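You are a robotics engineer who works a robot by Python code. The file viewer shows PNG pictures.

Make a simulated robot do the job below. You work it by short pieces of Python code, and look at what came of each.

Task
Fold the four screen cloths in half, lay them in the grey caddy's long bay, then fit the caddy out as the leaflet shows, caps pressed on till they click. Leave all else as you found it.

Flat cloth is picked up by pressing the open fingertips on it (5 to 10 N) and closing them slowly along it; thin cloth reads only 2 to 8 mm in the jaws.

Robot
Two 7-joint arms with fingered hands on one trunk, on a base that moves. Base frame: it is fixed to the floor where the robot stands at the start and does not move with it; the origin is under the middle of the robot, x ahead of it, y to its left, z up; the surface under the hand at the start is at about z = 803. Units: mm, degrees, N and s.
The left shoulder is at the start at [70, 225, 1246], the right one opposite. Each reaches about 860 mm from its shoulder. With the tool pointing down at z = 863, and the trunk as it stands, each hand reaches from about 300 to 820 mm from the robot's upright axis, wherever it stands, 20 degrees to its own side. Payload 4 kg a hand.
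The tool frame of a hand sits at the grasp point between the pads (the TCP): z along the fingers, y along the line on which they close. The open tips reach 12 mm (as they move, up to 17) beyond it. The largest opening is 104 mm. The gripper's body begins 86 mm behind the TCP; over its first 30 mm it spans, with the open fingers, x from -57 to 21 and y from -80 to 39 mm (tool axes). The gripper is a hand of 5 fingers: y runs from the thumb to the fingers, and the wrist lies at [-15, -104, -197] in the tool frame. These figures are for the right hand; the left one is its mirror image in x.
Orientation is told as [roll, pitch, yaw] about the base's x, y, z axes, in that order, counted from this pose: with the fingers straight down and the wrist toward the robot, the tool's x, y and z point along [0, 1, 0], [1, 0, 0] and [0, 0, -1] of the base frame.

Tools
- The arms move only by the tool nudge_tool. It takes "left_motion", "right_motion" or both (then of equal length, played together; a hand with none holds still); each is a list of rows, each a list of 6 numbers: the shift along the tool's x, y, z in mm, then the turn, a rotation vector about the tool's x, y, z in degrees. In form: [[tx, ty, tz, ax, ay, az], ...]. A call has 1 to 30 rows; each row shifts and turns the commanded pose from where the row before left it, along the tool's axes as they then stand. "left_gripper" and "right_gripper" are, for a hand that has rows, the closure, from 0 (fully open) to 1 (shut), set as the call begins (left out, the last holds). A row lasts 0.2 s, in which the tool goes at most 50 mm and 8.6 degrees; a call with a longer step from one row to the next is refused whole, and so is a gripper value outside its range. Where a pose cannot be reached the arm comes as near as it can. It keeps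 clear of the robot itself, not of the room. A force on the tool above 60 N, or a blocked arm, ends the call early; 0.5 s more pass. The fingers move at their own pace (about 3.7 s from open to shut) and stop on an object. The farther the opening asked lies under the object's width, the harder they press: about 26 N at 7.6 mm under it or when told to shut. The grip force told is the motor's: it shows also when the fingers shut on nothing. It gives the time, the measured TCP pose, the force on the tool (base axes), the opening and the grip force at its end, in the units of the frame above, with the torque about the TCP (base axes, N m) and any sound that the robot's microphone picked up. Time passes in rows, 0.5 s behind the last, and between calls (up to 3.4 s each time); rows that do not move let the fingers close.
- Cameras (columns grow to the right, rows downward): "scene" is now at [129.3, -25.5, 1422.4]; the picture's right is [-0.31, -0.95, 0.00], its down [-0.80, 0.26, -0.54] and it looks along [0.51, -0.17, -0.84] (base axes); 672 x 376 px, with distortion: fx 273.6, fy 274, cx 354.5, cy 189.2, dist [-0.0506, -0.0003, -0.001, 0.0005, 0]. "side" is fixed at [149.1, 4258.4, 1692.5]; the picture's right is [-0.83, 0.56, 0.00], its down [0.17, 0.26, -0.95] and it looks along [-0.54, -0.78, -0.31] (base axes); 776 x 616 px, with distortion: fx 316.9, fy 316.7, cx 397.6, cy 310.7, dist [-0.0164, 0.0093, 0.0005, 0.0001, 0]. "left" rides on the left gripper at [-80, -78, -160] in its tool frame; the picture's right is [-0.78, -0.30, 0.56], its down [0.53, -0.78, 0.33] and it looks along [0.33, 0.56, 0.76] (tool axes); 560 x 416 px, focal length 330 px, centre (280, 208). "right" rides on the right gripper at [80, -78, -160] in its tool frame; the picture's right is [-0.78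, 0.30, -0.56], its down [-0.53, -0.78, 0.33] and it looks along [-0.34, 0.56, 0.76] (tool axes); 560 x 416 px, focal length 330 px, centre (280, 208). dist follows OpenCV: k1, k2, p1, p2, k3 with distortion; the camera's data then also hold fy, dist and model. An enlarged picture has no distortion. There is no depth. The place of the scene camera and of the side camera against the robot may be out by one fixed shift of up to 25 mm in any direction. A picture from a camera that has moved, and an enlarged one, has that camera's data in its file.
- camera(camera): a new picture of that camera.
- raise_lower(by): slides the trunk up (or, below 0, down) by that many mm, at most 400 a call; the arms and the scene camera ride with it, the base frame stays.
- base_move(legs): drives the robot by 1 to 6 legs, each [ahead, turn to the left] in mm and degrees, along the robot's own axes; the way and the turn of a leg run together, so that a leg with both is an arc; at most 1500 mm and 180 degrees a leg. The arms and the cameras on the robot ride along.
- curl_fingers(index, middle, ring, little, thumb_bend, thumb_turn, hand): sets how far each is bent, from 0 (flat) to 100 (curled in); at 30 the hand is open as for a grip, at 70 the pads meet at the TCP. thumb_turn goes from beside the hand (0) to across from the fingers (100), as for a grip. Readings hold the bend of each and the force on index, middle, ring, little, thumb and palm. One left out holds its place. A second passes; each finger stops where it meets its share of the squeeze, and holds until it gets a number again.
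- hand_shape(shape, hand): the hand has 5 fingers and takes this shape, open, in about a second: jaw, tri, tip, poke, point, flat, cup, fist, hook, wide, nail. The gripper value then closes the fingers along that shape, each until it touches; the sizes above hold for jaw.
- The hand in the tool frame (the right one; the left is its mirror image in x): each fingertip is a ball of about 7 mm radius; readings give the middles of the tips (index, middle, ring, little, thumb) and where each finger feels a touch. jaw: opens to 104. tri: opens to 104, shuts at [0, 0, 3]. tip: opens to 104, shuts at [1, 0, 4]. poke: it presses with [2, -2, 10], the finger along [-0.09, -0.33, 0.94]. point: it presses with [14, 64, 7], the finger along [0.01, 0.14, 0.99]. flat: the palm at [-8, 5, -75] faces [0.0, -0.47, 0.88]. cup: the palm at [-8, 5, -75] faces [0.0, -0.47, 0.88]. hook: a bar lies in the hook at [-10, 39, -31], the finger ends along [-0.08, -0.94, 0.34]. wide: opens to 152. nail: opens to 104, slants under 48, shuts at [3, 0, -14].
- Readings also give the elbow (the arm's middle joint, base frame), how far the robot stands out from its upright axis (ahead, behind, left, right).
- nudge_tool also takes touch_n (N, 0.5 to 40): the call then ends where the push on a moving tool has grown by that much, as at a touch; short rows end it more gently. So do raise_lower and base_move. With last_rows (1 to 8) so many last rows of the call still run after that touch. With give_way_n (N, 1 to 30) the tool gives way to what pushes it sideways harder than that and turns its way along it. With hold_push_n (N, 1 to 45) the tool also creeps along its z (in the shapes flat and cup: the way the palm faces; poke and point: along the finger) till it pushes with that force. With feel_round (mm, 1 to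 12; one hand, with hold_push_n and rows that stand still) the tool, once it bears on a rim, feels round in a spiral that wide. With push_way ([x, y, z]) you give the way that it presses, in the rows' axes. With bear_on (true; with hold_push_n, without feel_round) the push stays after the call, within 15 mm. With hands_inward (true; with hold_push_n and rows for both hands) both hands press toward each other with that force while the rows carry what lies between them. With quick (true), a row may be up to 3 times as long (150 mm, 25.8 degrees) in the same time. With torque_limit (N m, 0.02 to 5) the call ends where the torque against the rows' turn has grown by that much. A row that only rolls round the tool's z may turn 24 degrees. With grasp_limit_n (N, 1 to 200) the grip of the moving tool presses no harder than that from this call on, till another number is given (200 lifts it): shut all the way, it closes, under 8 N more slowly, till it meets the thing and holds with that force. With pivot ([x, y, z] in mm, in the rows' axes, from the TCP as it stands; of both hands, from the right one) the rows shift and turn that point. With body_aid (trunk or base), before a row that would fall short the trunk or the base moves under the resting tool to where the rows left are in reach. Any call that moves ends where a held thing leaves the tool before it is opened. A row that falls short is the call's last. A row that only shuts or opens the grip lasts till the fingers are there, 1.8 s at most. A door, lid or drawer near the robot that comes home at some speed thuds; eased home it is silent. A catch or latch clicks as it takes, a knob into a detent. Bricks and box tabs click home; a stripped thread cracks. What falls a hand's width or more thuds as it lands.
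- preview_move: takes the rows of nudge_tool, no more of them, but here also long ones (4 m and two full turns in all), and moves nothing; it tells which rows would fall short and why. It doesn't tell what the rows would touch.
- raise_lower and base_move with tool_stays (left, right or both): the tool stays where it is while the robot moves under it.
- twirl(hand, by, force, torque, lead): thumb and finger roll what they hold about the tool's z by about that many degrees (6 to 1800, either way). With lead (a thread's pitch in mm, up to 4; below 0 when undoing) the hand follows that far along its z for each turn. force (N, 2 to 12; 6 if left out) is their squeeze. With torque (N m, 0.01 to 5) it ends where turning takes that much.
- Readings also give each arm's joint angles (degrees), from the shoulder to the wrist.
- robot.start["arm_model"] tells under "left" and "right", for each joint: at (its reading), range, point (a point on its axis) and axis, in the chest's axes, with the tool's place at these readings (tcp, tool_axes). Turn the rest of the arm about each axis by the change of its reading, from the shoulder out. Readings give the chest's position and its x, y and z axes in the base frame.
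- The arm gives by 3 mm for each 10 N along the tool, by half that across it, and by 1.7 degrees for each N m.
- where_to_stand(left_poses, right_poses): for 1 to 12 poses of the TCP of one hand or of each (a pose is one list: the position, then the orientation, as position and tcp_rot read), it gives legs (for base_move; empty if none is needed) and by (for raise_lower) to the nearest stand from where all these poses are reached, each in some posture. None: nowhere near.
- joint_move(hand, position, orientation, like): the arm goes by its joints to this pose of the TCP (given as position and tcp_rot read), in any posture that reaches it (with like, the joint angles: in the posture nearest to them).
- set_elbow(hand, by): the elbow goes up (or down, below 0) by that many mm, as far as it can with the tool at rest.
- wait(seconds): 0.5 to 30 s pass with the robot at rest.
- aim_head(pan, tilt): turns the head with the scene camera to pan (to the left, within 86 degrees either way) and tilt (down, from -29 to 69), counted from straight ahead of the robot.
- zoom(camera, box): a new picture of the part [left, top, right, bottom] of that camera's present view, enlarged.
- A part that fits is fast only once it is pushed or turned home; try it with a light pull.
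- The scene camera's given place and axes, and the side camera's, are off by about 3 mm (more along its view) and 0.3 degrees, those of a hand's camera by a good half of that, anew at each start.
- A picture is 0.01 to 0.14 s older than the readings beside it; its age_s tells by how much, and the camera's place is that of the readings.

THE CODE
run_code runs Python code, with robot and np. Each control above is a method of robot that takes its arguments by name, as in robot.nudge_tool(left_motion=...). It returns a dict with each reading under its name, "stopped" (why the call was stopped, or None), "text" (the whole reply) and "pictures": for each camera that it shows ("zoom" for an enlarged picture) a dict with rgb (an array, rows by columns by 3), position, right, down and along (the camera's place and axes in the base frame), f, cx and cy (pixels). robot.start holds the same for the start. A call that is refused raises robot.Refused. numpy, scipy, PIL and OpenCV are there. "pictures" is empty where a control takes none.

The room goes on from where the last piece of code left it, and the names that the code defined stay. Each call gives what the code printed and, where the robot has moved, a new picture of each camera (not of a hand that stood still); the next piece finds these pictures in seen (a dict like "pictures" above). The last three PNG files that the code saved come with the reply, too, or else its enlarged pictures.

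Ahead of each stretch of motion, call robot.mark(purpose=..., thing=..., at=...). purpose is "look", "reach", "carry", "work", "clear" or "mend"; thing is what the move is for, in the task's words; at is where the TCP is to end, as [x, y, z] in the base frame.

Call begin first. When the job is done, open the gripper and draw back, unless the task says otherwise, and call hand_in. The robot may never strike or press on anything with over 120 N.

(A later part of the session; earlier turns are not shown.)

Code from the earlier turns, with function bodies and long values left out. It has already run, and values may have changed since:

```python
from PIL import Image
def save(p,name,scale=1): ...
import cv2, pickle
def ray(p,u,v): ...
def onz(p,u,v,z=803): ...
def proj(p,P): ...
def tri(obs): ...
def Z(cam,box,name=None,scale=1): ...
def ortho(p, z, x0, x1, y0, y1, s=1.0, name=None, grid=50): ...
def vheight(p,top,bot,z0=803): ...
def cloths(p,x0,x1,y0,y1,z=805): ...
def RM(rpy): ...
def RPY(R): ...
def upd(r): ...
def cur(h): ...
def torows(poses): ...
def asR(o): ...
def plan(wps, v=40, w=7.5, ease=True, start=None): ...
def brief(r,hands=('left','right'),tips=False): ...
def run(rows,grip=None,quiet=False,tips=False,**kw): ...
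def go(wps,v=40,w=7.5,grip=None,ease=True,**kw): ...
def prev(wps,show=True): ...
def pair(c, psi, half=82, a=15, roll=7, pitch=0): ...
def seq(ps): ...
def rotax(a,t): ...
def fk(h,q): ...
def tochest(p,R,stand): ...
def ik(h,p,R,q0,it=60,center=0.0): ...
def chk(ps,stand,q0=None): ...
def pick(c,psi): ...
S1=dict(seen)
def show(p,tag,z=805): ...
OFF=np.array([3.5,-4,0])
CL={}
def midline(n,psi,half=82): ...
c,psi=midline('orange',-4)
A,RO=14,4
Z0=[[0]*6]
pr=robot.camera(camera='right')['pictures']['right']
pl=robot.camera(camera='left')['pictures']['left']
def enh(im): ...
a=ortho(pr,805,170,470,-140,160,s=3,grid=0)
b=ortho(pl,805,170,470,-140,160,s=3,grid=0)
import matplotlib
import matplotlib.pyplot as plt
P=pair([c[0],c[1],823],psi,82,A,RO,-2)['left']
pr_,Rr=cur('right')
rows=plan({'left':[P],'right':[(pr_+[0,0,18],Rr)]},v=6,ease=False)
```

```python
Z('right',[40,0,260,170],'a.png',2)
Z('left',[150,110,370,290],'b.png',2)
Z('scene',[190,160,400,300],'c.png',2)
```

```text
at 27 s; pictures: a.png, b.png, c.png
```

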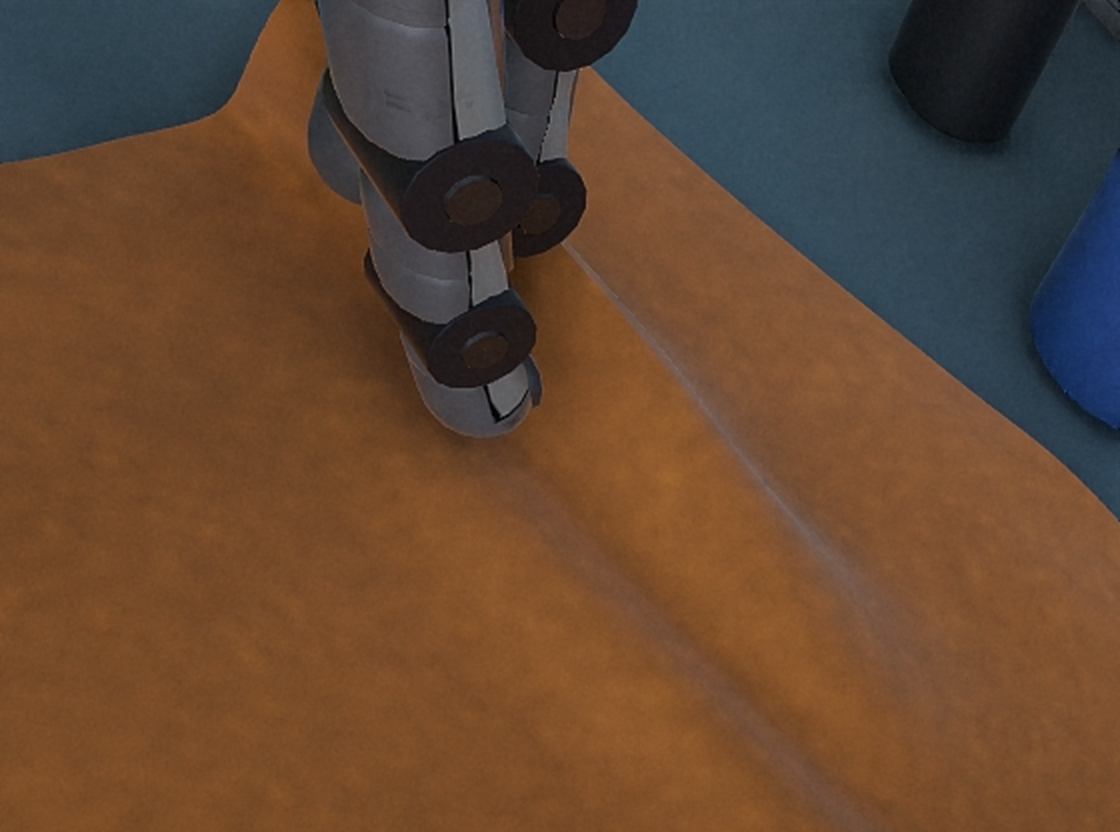

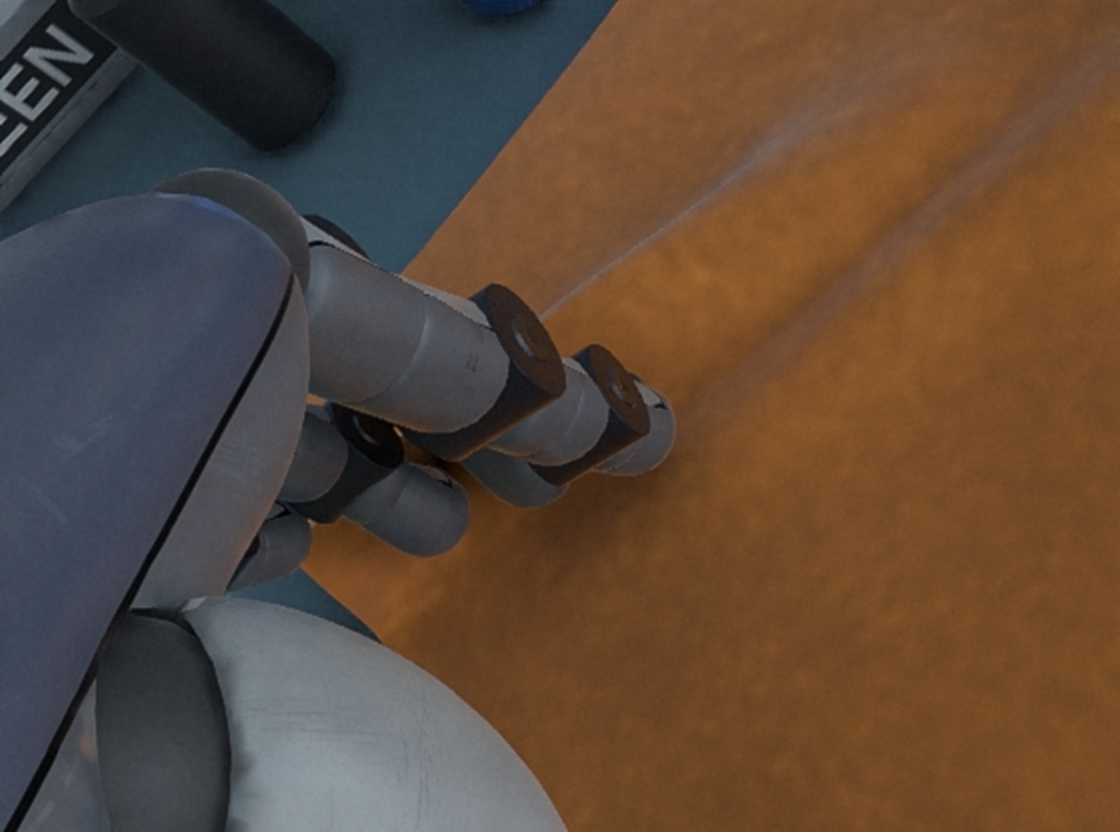

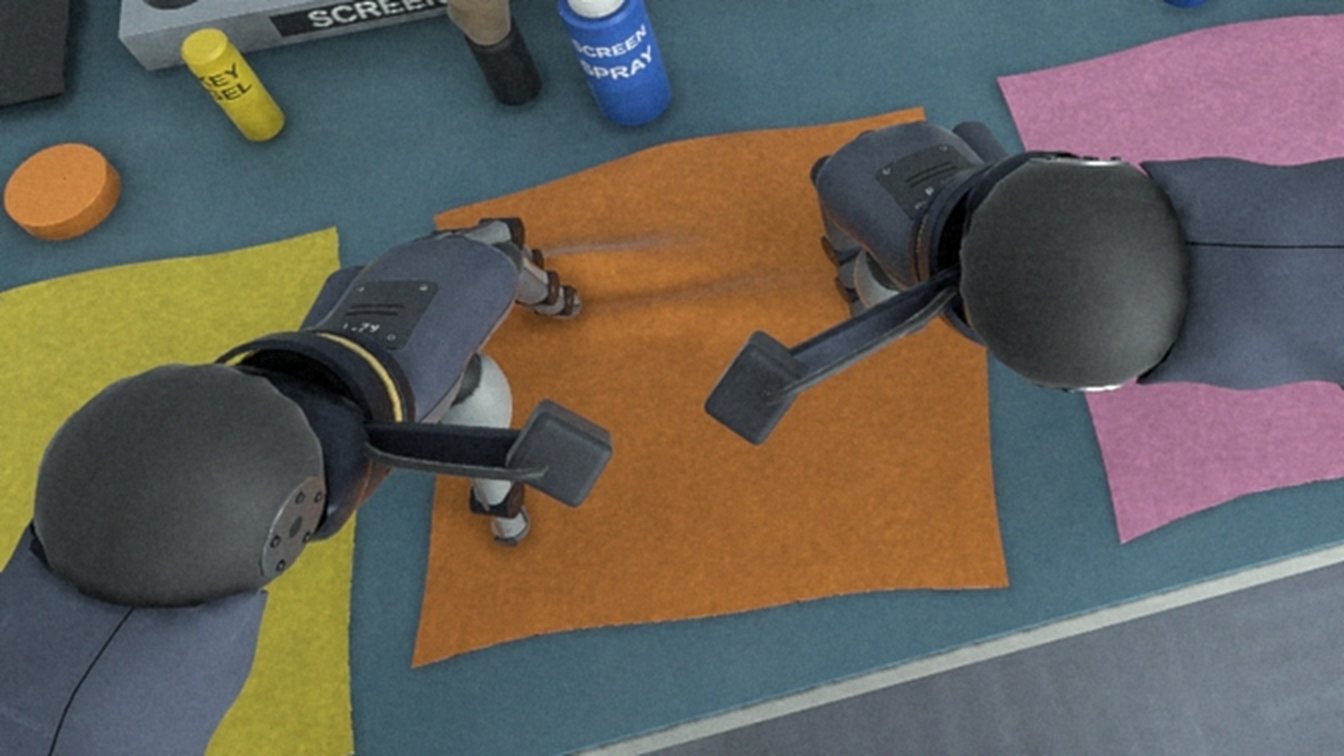

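```python
p=Z('scene',[220,160,390,310])
def fix(p):
    q=dict(p); q['position']=np.array(p['position'])+OFF; return q
a=ortho(fix(p),805,170,480,-150,190,s=2.5,grid=20); b=ortho(seen['left'],805,170,480,-150,190,s=2.5,grid=20)
Image.fromarray(np.hstack([a,b])).save('a.png')
P=CL['orange']['P']; print(CL['orange']['cor'])
for y in (90,10,-75):
    m=np.abs(P[:,1]-y)<10; print(y,P[m&(P[:,0]>320),0].mean(),P[m&(P[:,0]<320),0].mean())
print(cloths(fix(p),120,480,-760,480)['orange']['cor'])
```

```text
[[ 451.5  125. ]
 [ 434.5 -121. ]
 [ 185.5 -102. ]
 [ 202.5  145. ]]
90 450.07894736842104 204.5
10 453.39473684210526 198.07894736842104
-75 438.8157894736842 190.44736842105263
[[ 447.  122.]
 [ 435. -123.]
 [ 187.  -89.]
 [ 232.  156.]]
at 27 s; pictures: a.png
```

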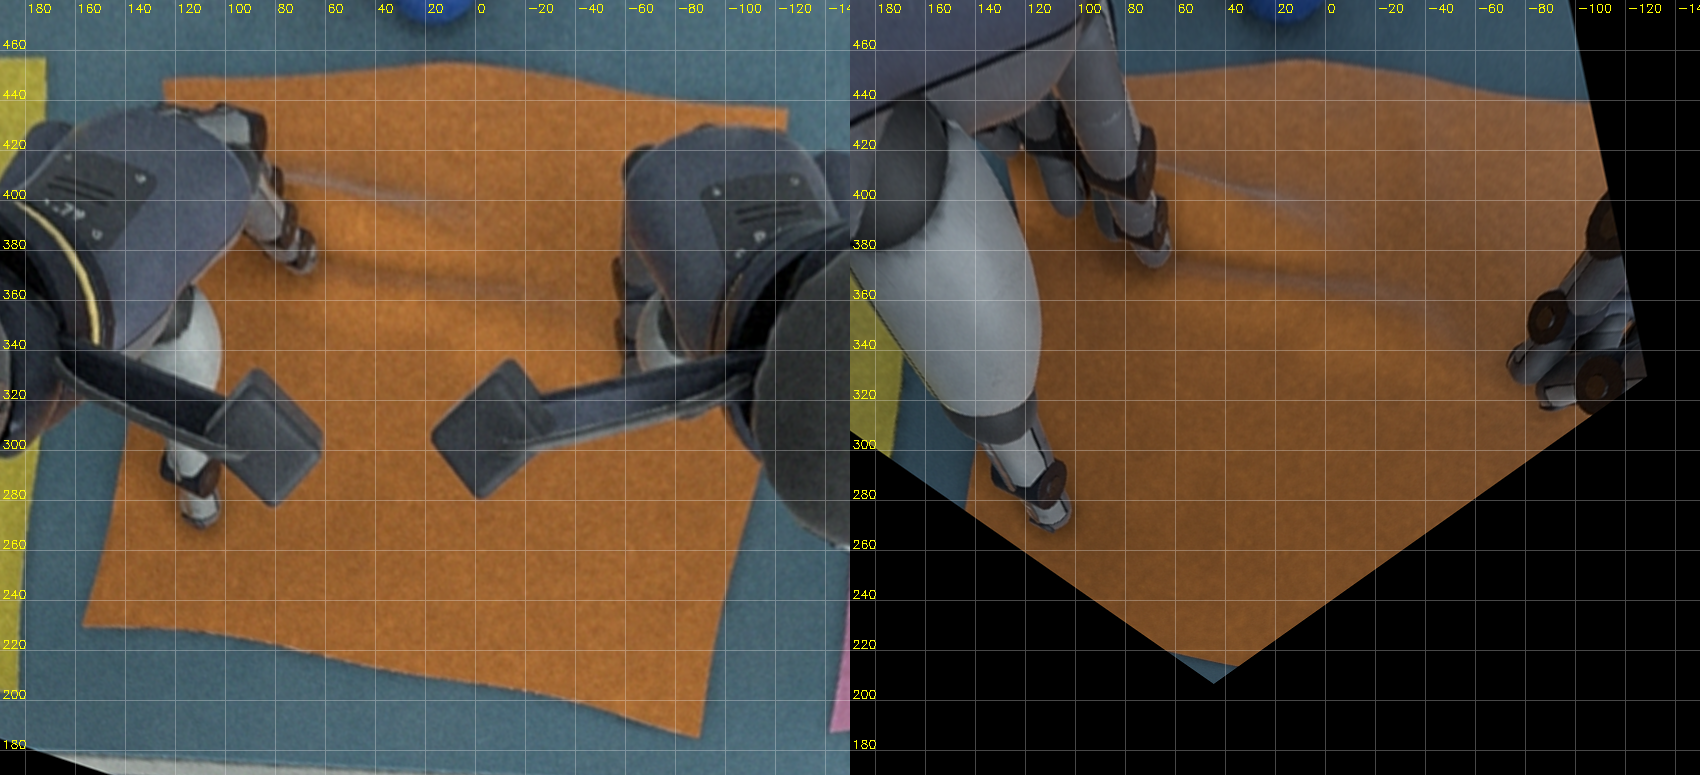

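```python
pl_,Rl=cur('left'); pr_,Rr=cur('right')
PP=pair([333,9,846],-8,82,A,RO,-1.5)
rows=plan({'left':[(pl_+[0,0,20],Rl),(np.array([346,90,846.]),PP['left'][1])],'right':[(pr_+[0,0,6],Rr),(np.array([317,-72,842.]),PP['right'][1])]},v=10,w=3,ease=False)
for h in rows: rows[h]+=Z0*(18-len(rows[h]))
r=run(rows,grip={'right':0.08},tips=True)
p=Z('scene',[220,160,390,310])
a=ortho(fix(p),805,170,480,-150,190,s=2.5,grid=20); b=ortho(robot.camera(camera='right')['pictures']['right'],805,170,480,-150,190,s=2.5,grid=20)
Image.fromarray(np.hstack([a,b])).save('a.png')
```

```text
t 31.1 stopped: None
  left [346.4, 90.6, 846.4] [-3.5, -1.6, -21.7] F [0.1, 2.3, 0.9] w 96.5 gf 0.0 ff [0.0, 0.0, 0.0, 0.1, 0.0, 0.0]
    tips [[-5.6, 50.3, 5.1], [12.2, 53.8, 4.3], [27.8, 54.1, -0.1], [42.1, 54.1, -17.3], [-0.9, -55.2, 3.3]] q [8.2, 20.1, -29.1, 116.7, 16.0, -74.4, 16.6] elb [17.0, 329.0, 938.0]
  right [317.4, -72.1, 841.8] [3.8, -1.6, 6.0] F [1.6, -1.6, -1.5] w 94.7 gf 0.0 ff [0.0, 0.0, 0.0, 0.1, 0.0, 0.1]
    tips [[5.7, 55.1, 4.5], [-10.9, 55.3, 3.4], [-26.7, 54.8, 0.5], [-43.0, 54.4, -18.0], [-0.2, -55.2, 3.5]] q [33.7, 36.3, -71.0, 120.7, 8.6, -78.2, 71.2] elb [112.0, -405.0, 1019.0]
  > left joints allow a turn about the tool's z of: [220.0, -60.0]
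  > right joints allow a turn about the tool's z of: [50.0, -250.0]
at 31 s; pictures: scene, right, left, side, a.png
```

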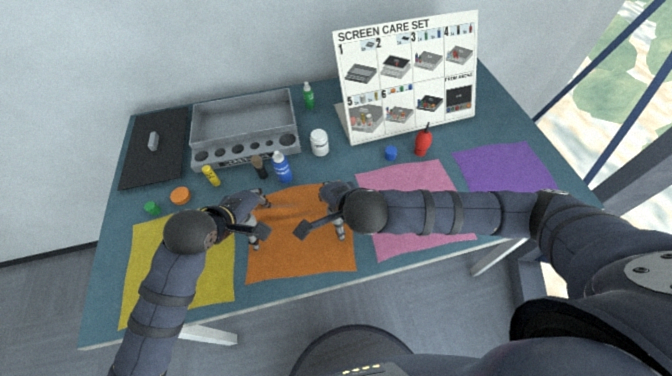

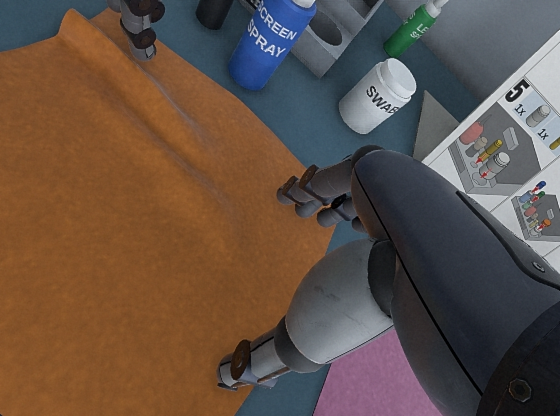

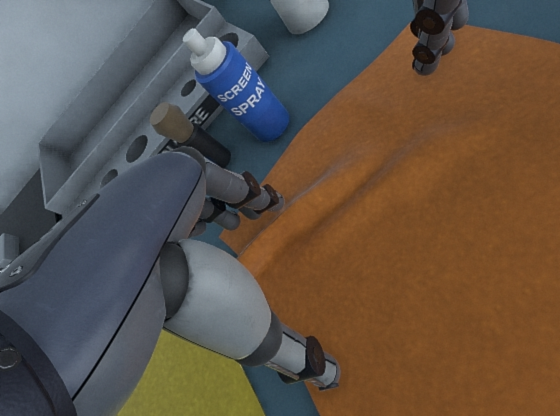

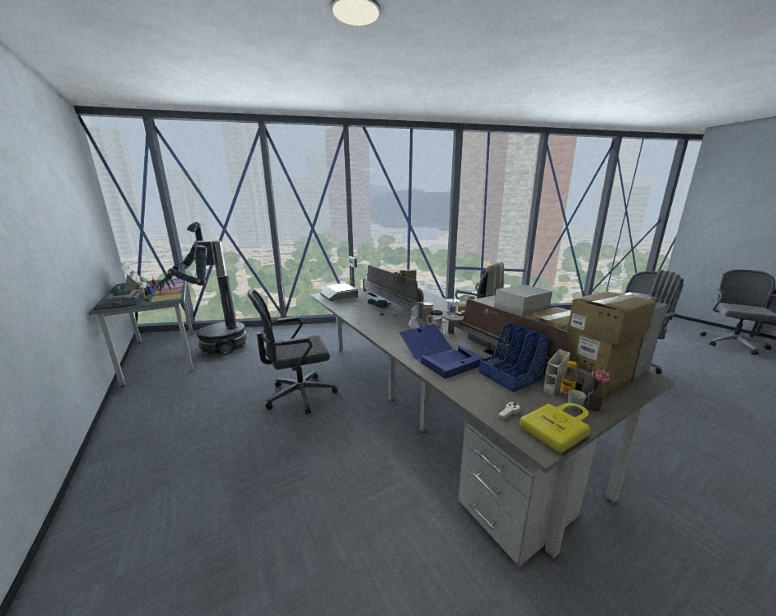

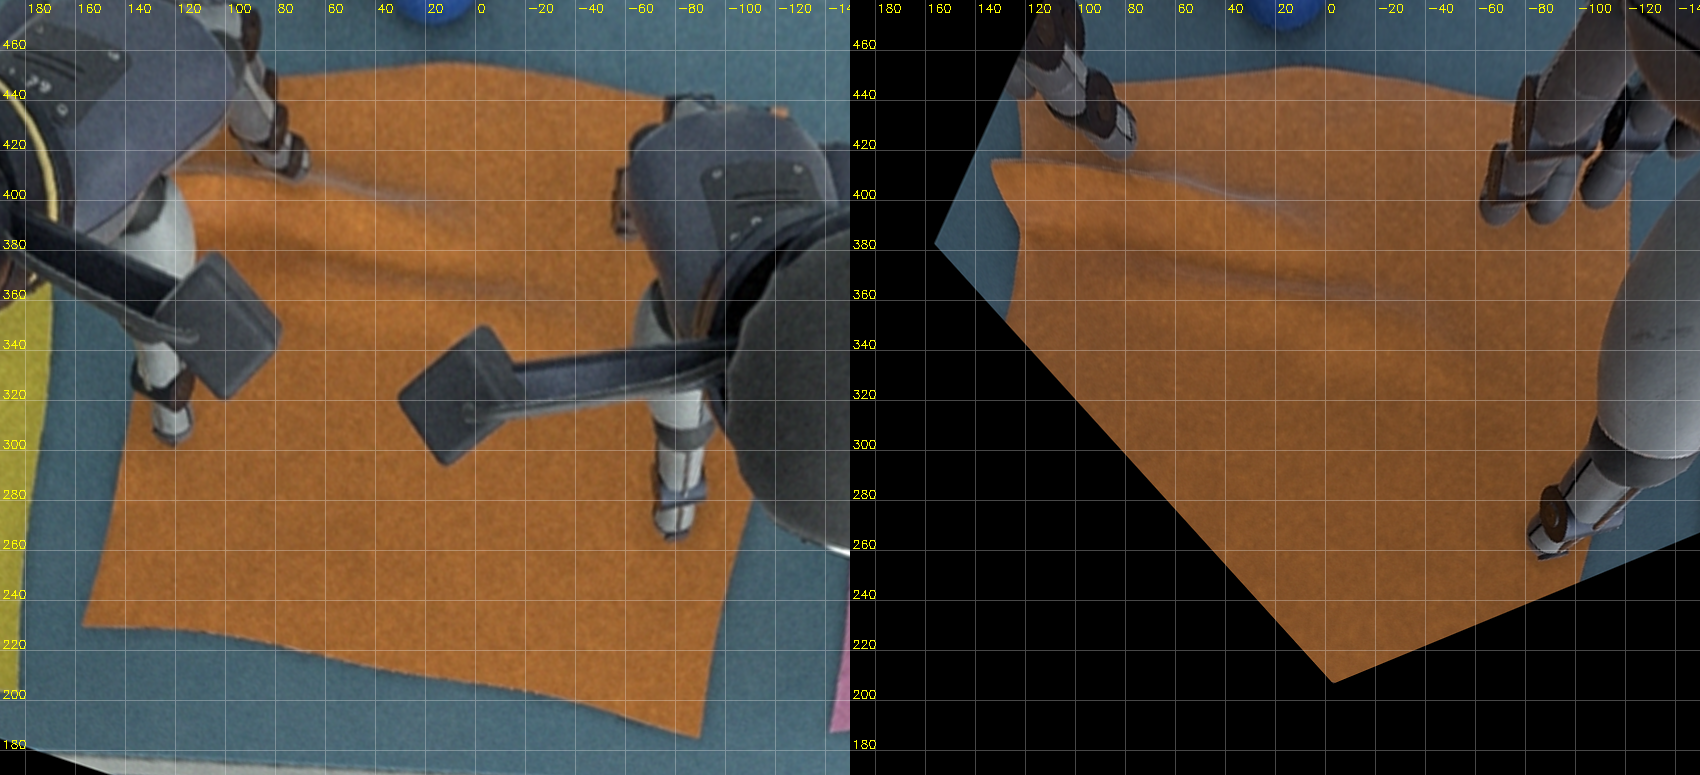

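```python
pl_,Rl=cur('left'); pr_,Rr=cur('right')
r=go({'left':[(np.array([346,90,819.]),Rl)],'right':[(np.array([317,-72,819.]),Rr)]},v=8,quiet=True)
r=run({'left':Z0*7,'right':Z0*7},hold_push_n=8,tips=True)
pa=robot.camera(camera='right')['pictures']['right']; pb=robot.camera(camera='left')['pictures']['left']
Image.fromarray(np.hstack([pb['rgb'],pa['rgb']])).save('a.png')
r=run({'left':Z0*3,'right':Z0*3},grip=0.5,hold_push_n=8,tips=True)
Z('scene',[190,160,400,300],'c.png',2)
```

```text
t 34.6 stopped: None
  left [343.9, 89.5, 815.0] [-3.4, -1.4, -21.7] F [-2.9, 1.4, 5.8] w 93.2 gf 3.6 ff [0.1, 0.0, 0.0, 0.0, 0.3, 0.1]
    tips [[-5.6, 50.3, 5.1], [11.6, 52.0, 4.4], [28.1, 49.9, -0.1], [43.2, 49.8, -16.2], [0.9, -50.7, 4.3]] q [6.3, 19.9, -30.0, 112.6, 14.6, -69.0, 15.9] elb [6.0, 328.0, 936.0]
  right [316.8, -70.7, 813.5] [3.7, -1.7, 5.9] F [-0.5, -3.0, 7.3] w 92.5 gf 0.0 ff [0.1, 0.0, 0.0, 0.0, 0.4, 0.1]
    tips [[5.7, 55.1, 4.5], [-10.9, 55.3, 3.4], [-26.7, 54.8, 0.5], [-43.0, 54.4, -18.0], [-1.4, -55.8, 2.1]] q [31.3, 35.4, -71.9, 116.6, 5.6, -74.3, 71.8] elb [104.0, -401.0, 1010.0]
  > left joints allow a turn about the tool's z of: [210.0, -60.0]
  > right joints allow a turn about the tool's z of: [60.0, -70.0]
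t 37.7 stopped: None
  left [346.9, 88.7, 814.5] [-3.4, -2.2, -21.8] F [1.6, -1.8, 7.1] w 22.0 gf 0.7 ff [0.1, 0.0, 0.0, 0.0, 0.0, 0.1]
    tips [[-5.6, 18.0, 4.0], [10.1, 14.8, 3.5], [27.6, 20.4, 0.8], [42.3, 14.8, -12.6], [-1.0, -13.7, 1.7]] q [6.1, 19.9, -30.0, 112.5, 14.3, -67.9, 15.8] elb [5.0, 328.0, 936.0]
  right [320.2, -70.7, 814.9] [3.7, -2.4, 5.9] F [5.3, -0.1, 9.5] w 14.0 gf 1.6 ff [0.0, 0.0, 0.0, 0.0, 0.1, 0.1]
    tips [[5.8, 9.3, 3.8], [-12.1, 13.1, 3.5], [-26.3, 6.4, 0.1], [-41.3, 6.3, -11.6], [2.4, -14.3, 1.8]] q [31.3, 35.4, -71.7, 116.7, 4.9, -74.1, 71.8] elb [104.0, -401.0, 1010.0]
  > left joints allow a turn about the tool's z of: [210.0, -60.0]
  > right joints allow a turn about the tool's z of: [60.0, -70.0]
at 38 s; pictures: scene, right, left, side, a.png, c.png
```

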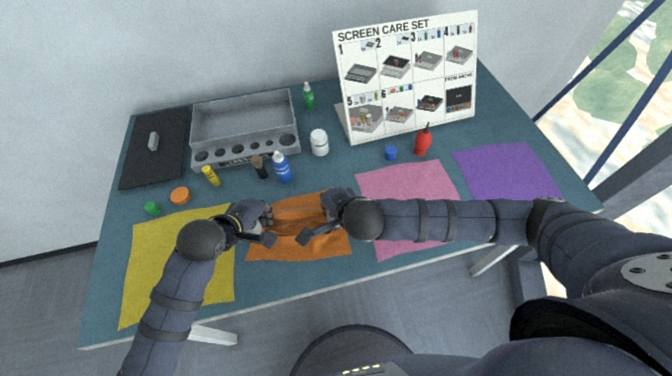

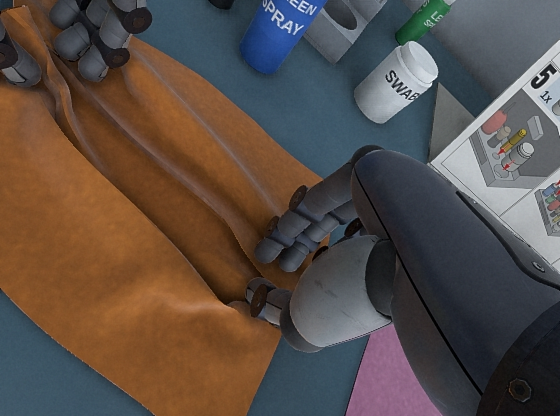

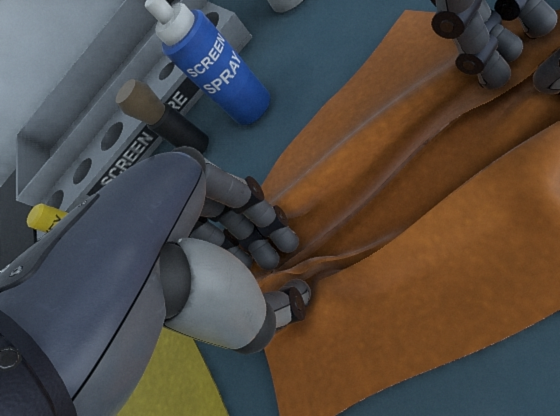

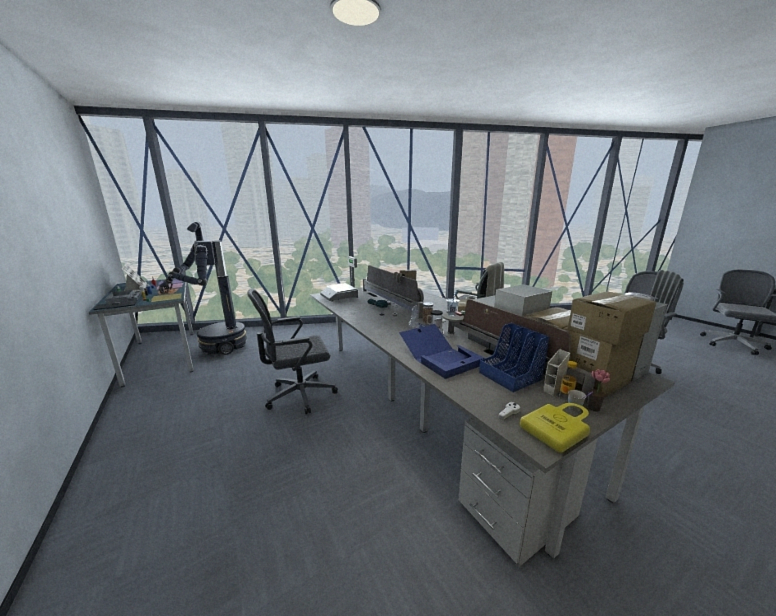

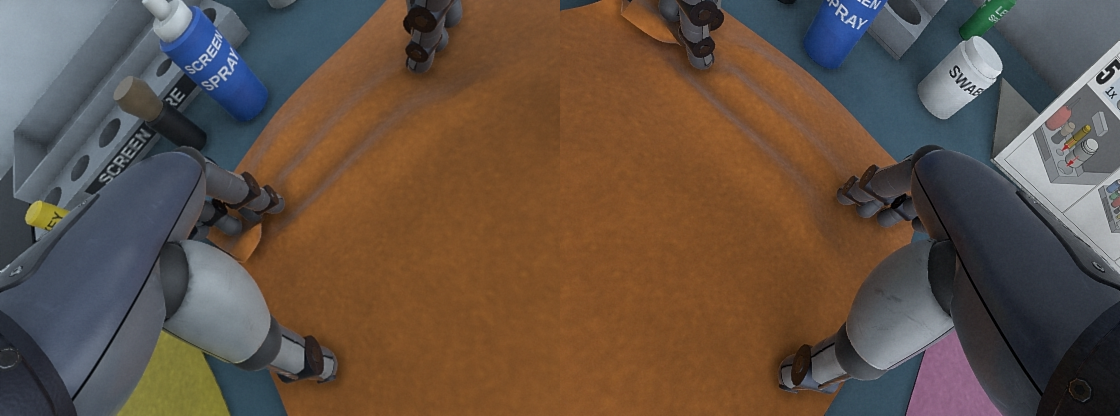

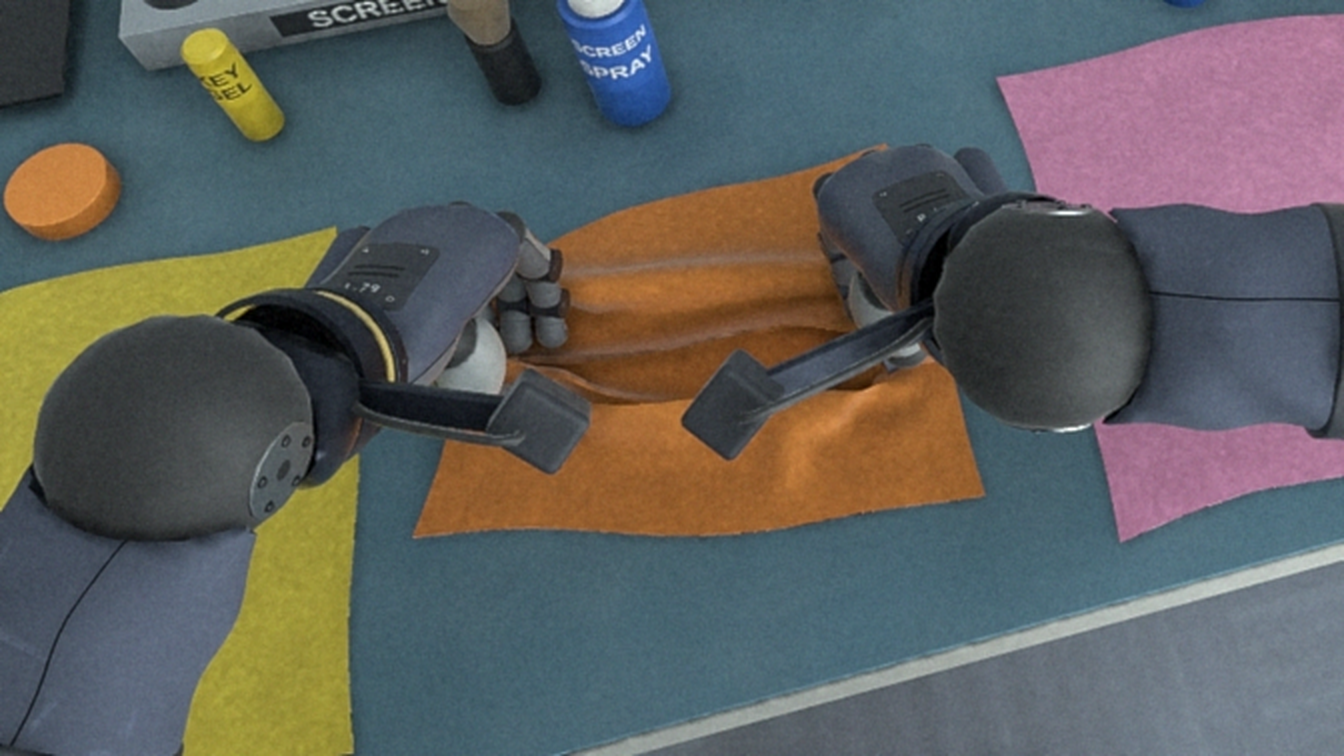

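```python
pa=robot.camera(camera='right')['pictures']['right']; pb=robot.camera(camera='left')['pictures']['left']
p=Z('scene',[220,160,390,310])
ims=[ortho(q,805,240,470,-140,180,s=2.0,grid=20) for q in (pb,fix(p),pa)]
ims2=[ortho(q,828,240,470,-140,180,s=2.0,grid=20) for q in (pb,fix(p),pa)]
Image.fromarray(np.vstack([np.hstack(ims),np.hstack(ims2)])).save('a.png')
Z('right',[0,0,330,330],'b.png',2); Z('left',[230,0,560,400],'c.png',2)
```

```text
at 38 s; pictures: a.png, b.png, c.png
```

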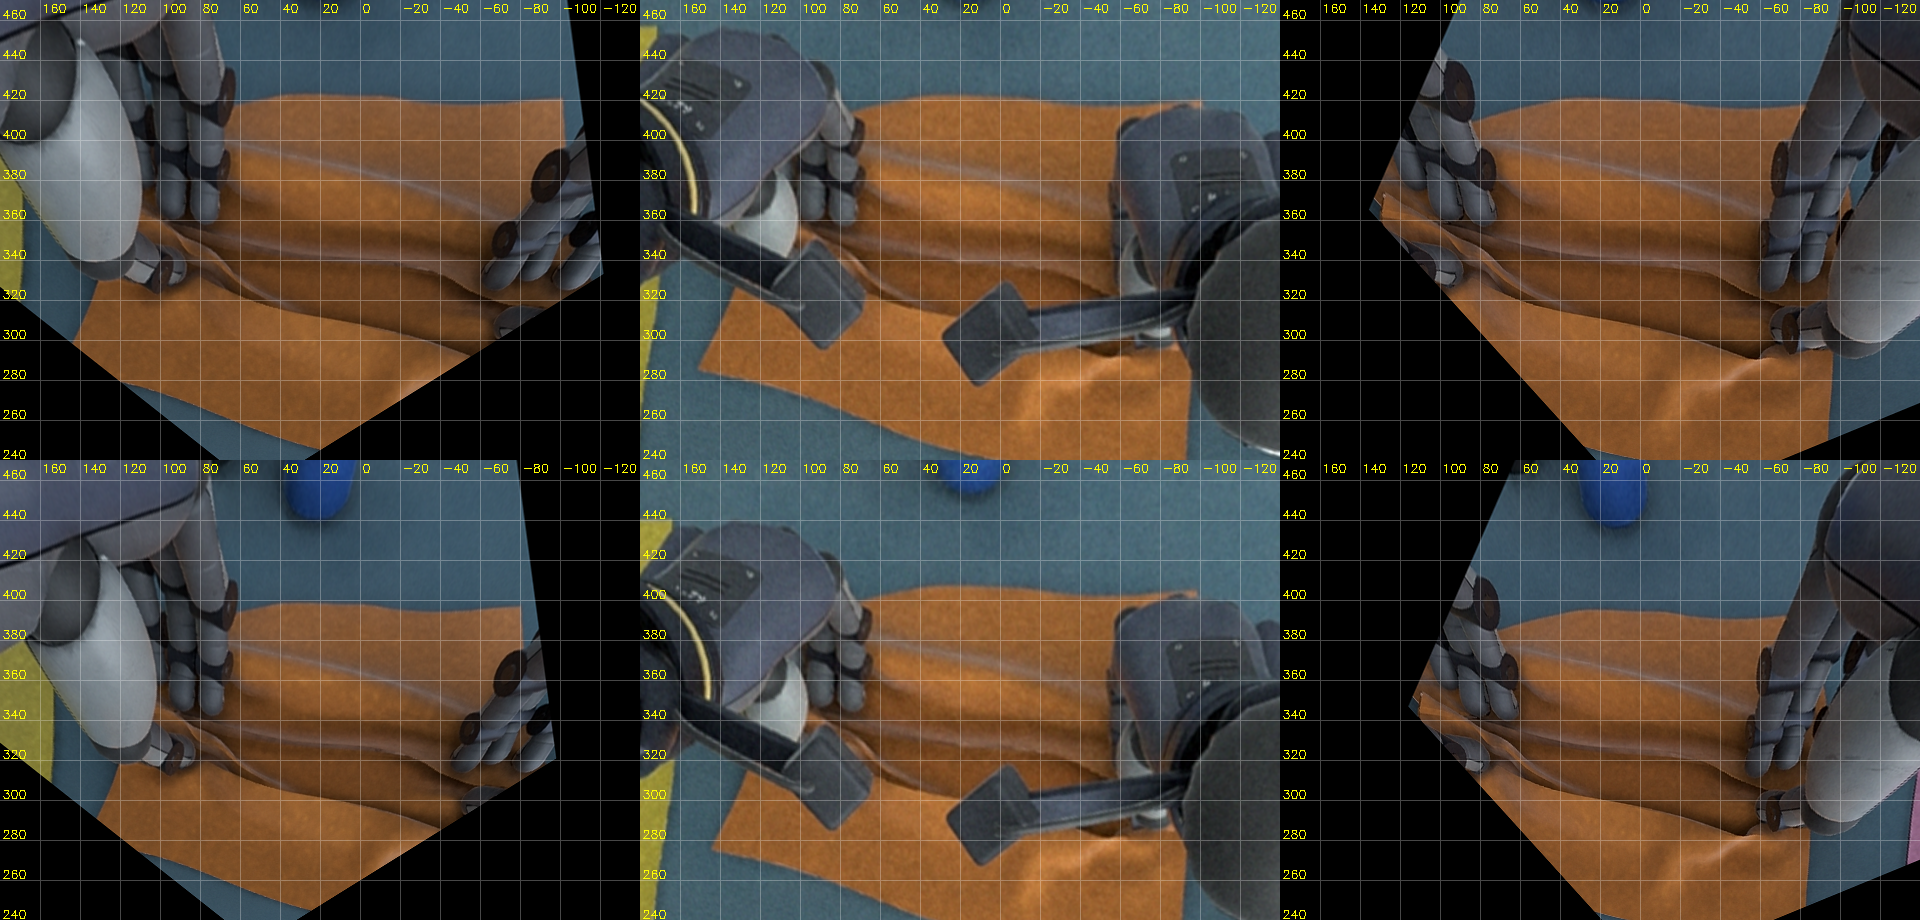

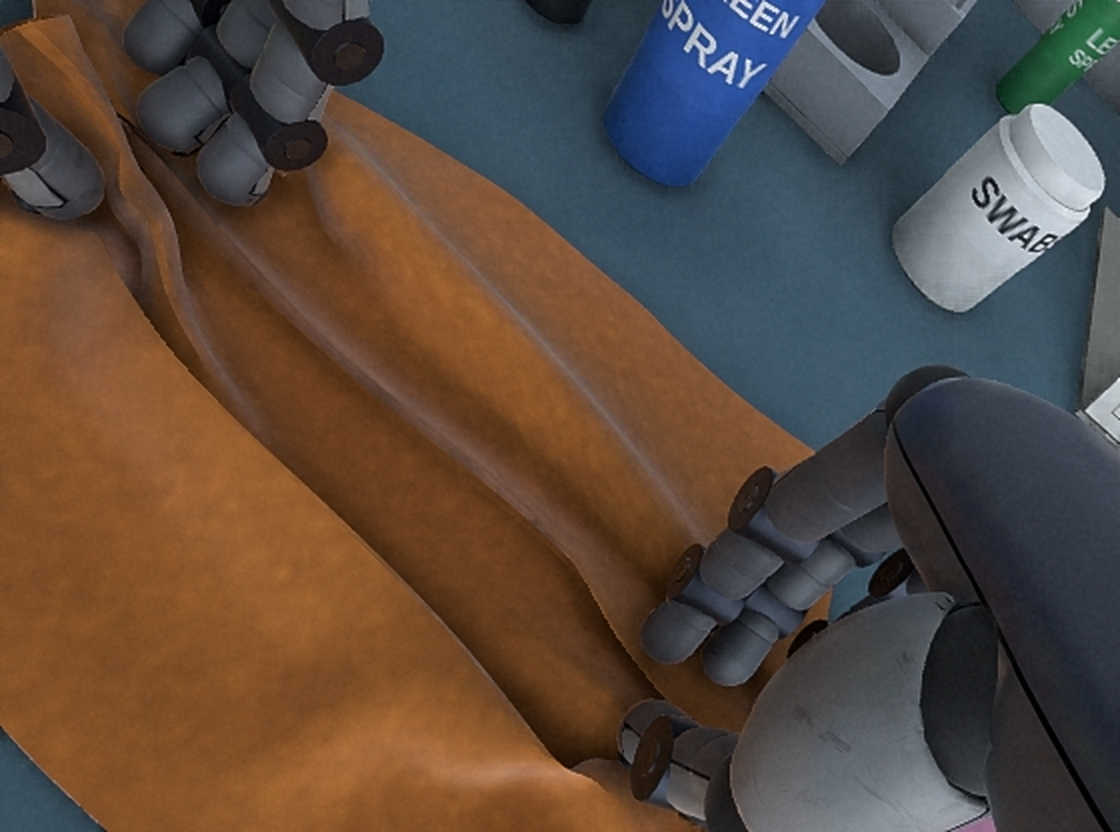

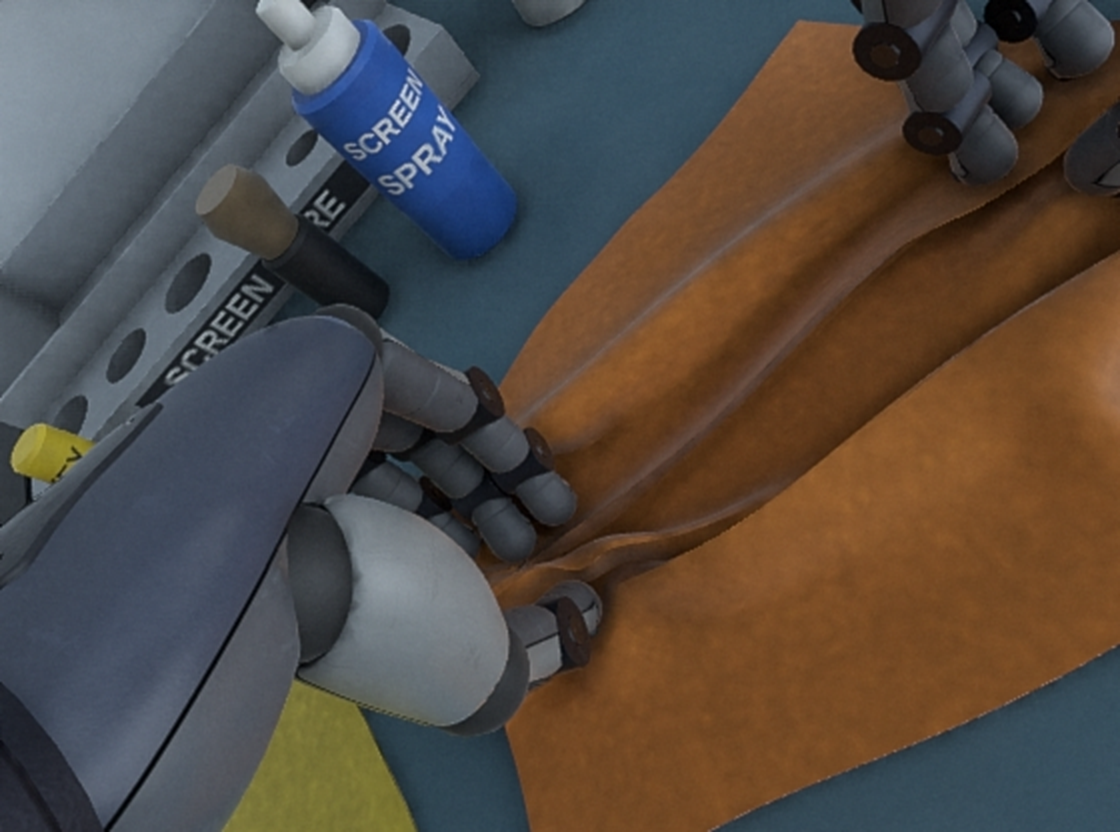

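```python
robot.mark(purpose='work',thing='orange screen cloth',at=[333,9,930])
r=run({'left':Z0*3,'right':Z0*3},grip=1.0,hold_push_n=7,tips=True)
```

```text
t 38.9 stopped: stopped in row 3 (right hand): the held thing left the tool; the commanded pose is now the measured one
  left [347.5, 88.0, 814.8] [-3.3, -2.4, -21.9] F [1.8, 0.4, 1.3] w 12.2 gf 25.9 ff [0.0, 0.0, 0.0, 0.1, 0.0, 0.0]
    tips [[-6.3, 13.0, 3.0], [11.0, 11.1, 2.1], [28.2, 15.9, -1.0], [42.6, 10.9, -12.3], [-2.1, -2.0, -1.2]] q [6.1, 19.9, -30.1, 112.5, 14.1, -67.8, 15.8] elb [5.0, 328.0, 936.0]
  right [319.4, -70.9, 815.5] [3.5, -2.3, 6.0] F [1.3, -0.7, 3.3] w 0.0 gf 0.0 ff [0.0, 0.2, 0.0, 0.1, 0.1, 0.0]
    tips [[6.2, 3.0, 4.8], [-11.1, 1.0, 2.4], [-27.2, 0.2, 0.8], [-43.2, 1.8, -12.0], [-0.1, -7.3, 2.9]] q [31.3, 35.5, -71.7, 116.9, 5.0, -74.4, 71.6] elb [104.0, -401.0, 1010.0]
  > left joints allow a turn about the tool's z of: [210.0, -60.0]
  > right joints allow a turn about the tool's z of: [60.0, -70.0]
  > stopped in row 3 (right hand): the held thing left the tool; the commanded pose is now the measured one
at 39 s; pictures: scene, right, left, side
```

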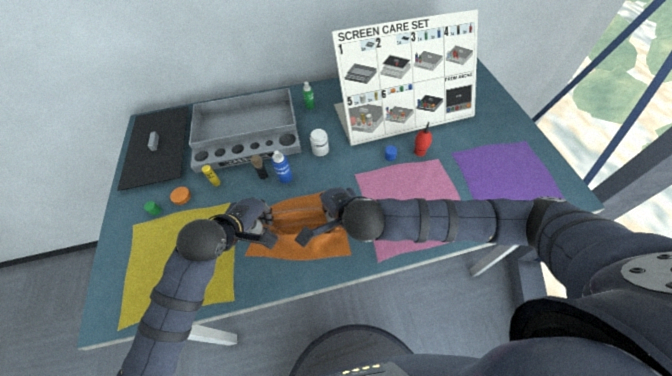

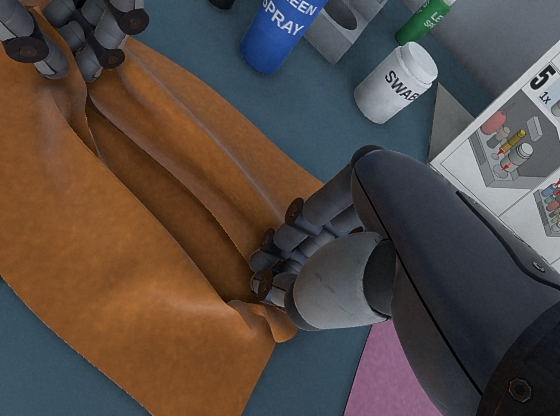

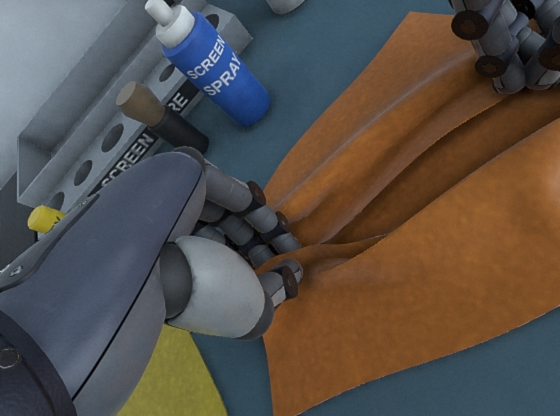

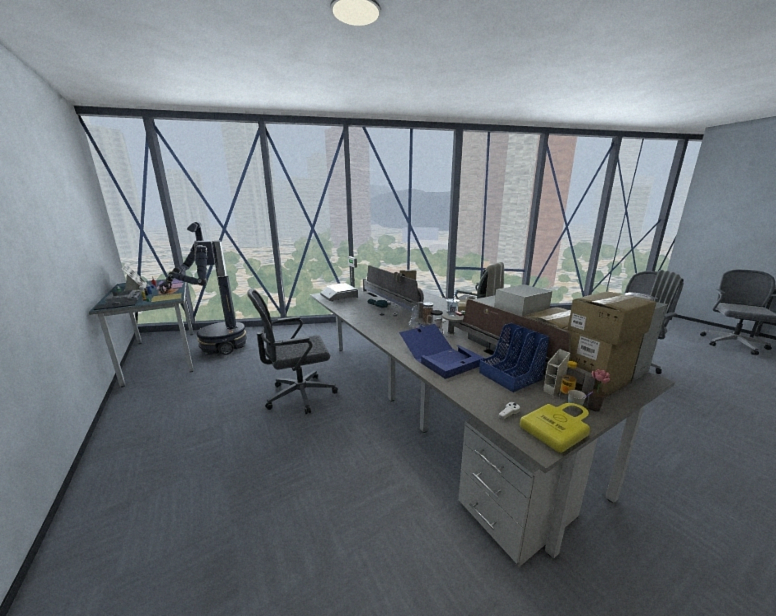

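```python
robot.mark(purpose='mend',thing='orange screen cloth',at=[333,9,870])
pl_,Rl=cur('left'); pr_,Rr=cur('right')
rows=plan({'left':[(pl_+[0,0,4],Rl)],'right':[(pr_+[0,0,6],Rr)]},v=1.5,ease=False)
r2=plan({'left':[(pl_+[0,0,55],Rl)],'right':[(pr_+[0,0,55],Rr)]},v=15,start={'left':(pl_+[0,0,4],Rl),'right':(pr_+[0,0,6],Rr)})
for h in rows: rows[h]+=r2[h]
r=run(rows,grip={'left':0.7},tips=True)
p=Z('scene',[220,160,390,330],'b.png',2)
ortho(fix(p),803,140,470,-150,190,s=3,grid=20,name='a.png')
```

```text
t 41.7 stopped: None
  left [347.5, 89.1, 868.6] [-3.3, -2.2, -21.8] F [-0.1, -0.5, 2.0] w 30.2 gf 0.0 ff [0.0, 0.0, 0.0, 0.0, 0.1, 0.0]
    tips [[-6.1, 22.1, 3.7], [10.9, 23.2, 4.3], [28.6, 22.9, 0.3], [42.7, 25.2, -12.2], [-0.1, -23.8, 3.3]] q [9.8, 19.9, -28.8, 119.3, 16.5, -77.7, 17.0] elb [25.0, 328.0, 940.0]
  right [319.9, -71.5, 869.0] [3.6, -2.1, 6.0] F [1.1, -0.8, 0.3] w 0.0 gf 2.6 ff [0.1, 0.0, 0.1, 0.2, 0.0, 0.1]
    tips [[7.0, 4.2, 4.9], [-12.2, 3.5, 4.2], [-28.3, 3.2, 0.3], [-42.4, 6.5, -11.3], [-1.0, -4.2, 2.3]] q [34.6, 35.9, -68.2, 123.8, 10.7, -82.2, 69.3] elb [117.0, -404.0, 1021.0]
  > left joints allow a turn about the tool's z of: [220.0, -70.0]
  > right joints allow a turn about the tool's z of: [40.0, -250.0]
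at 42 s; pictures: scene, right, left, side, b.png, a.png
```

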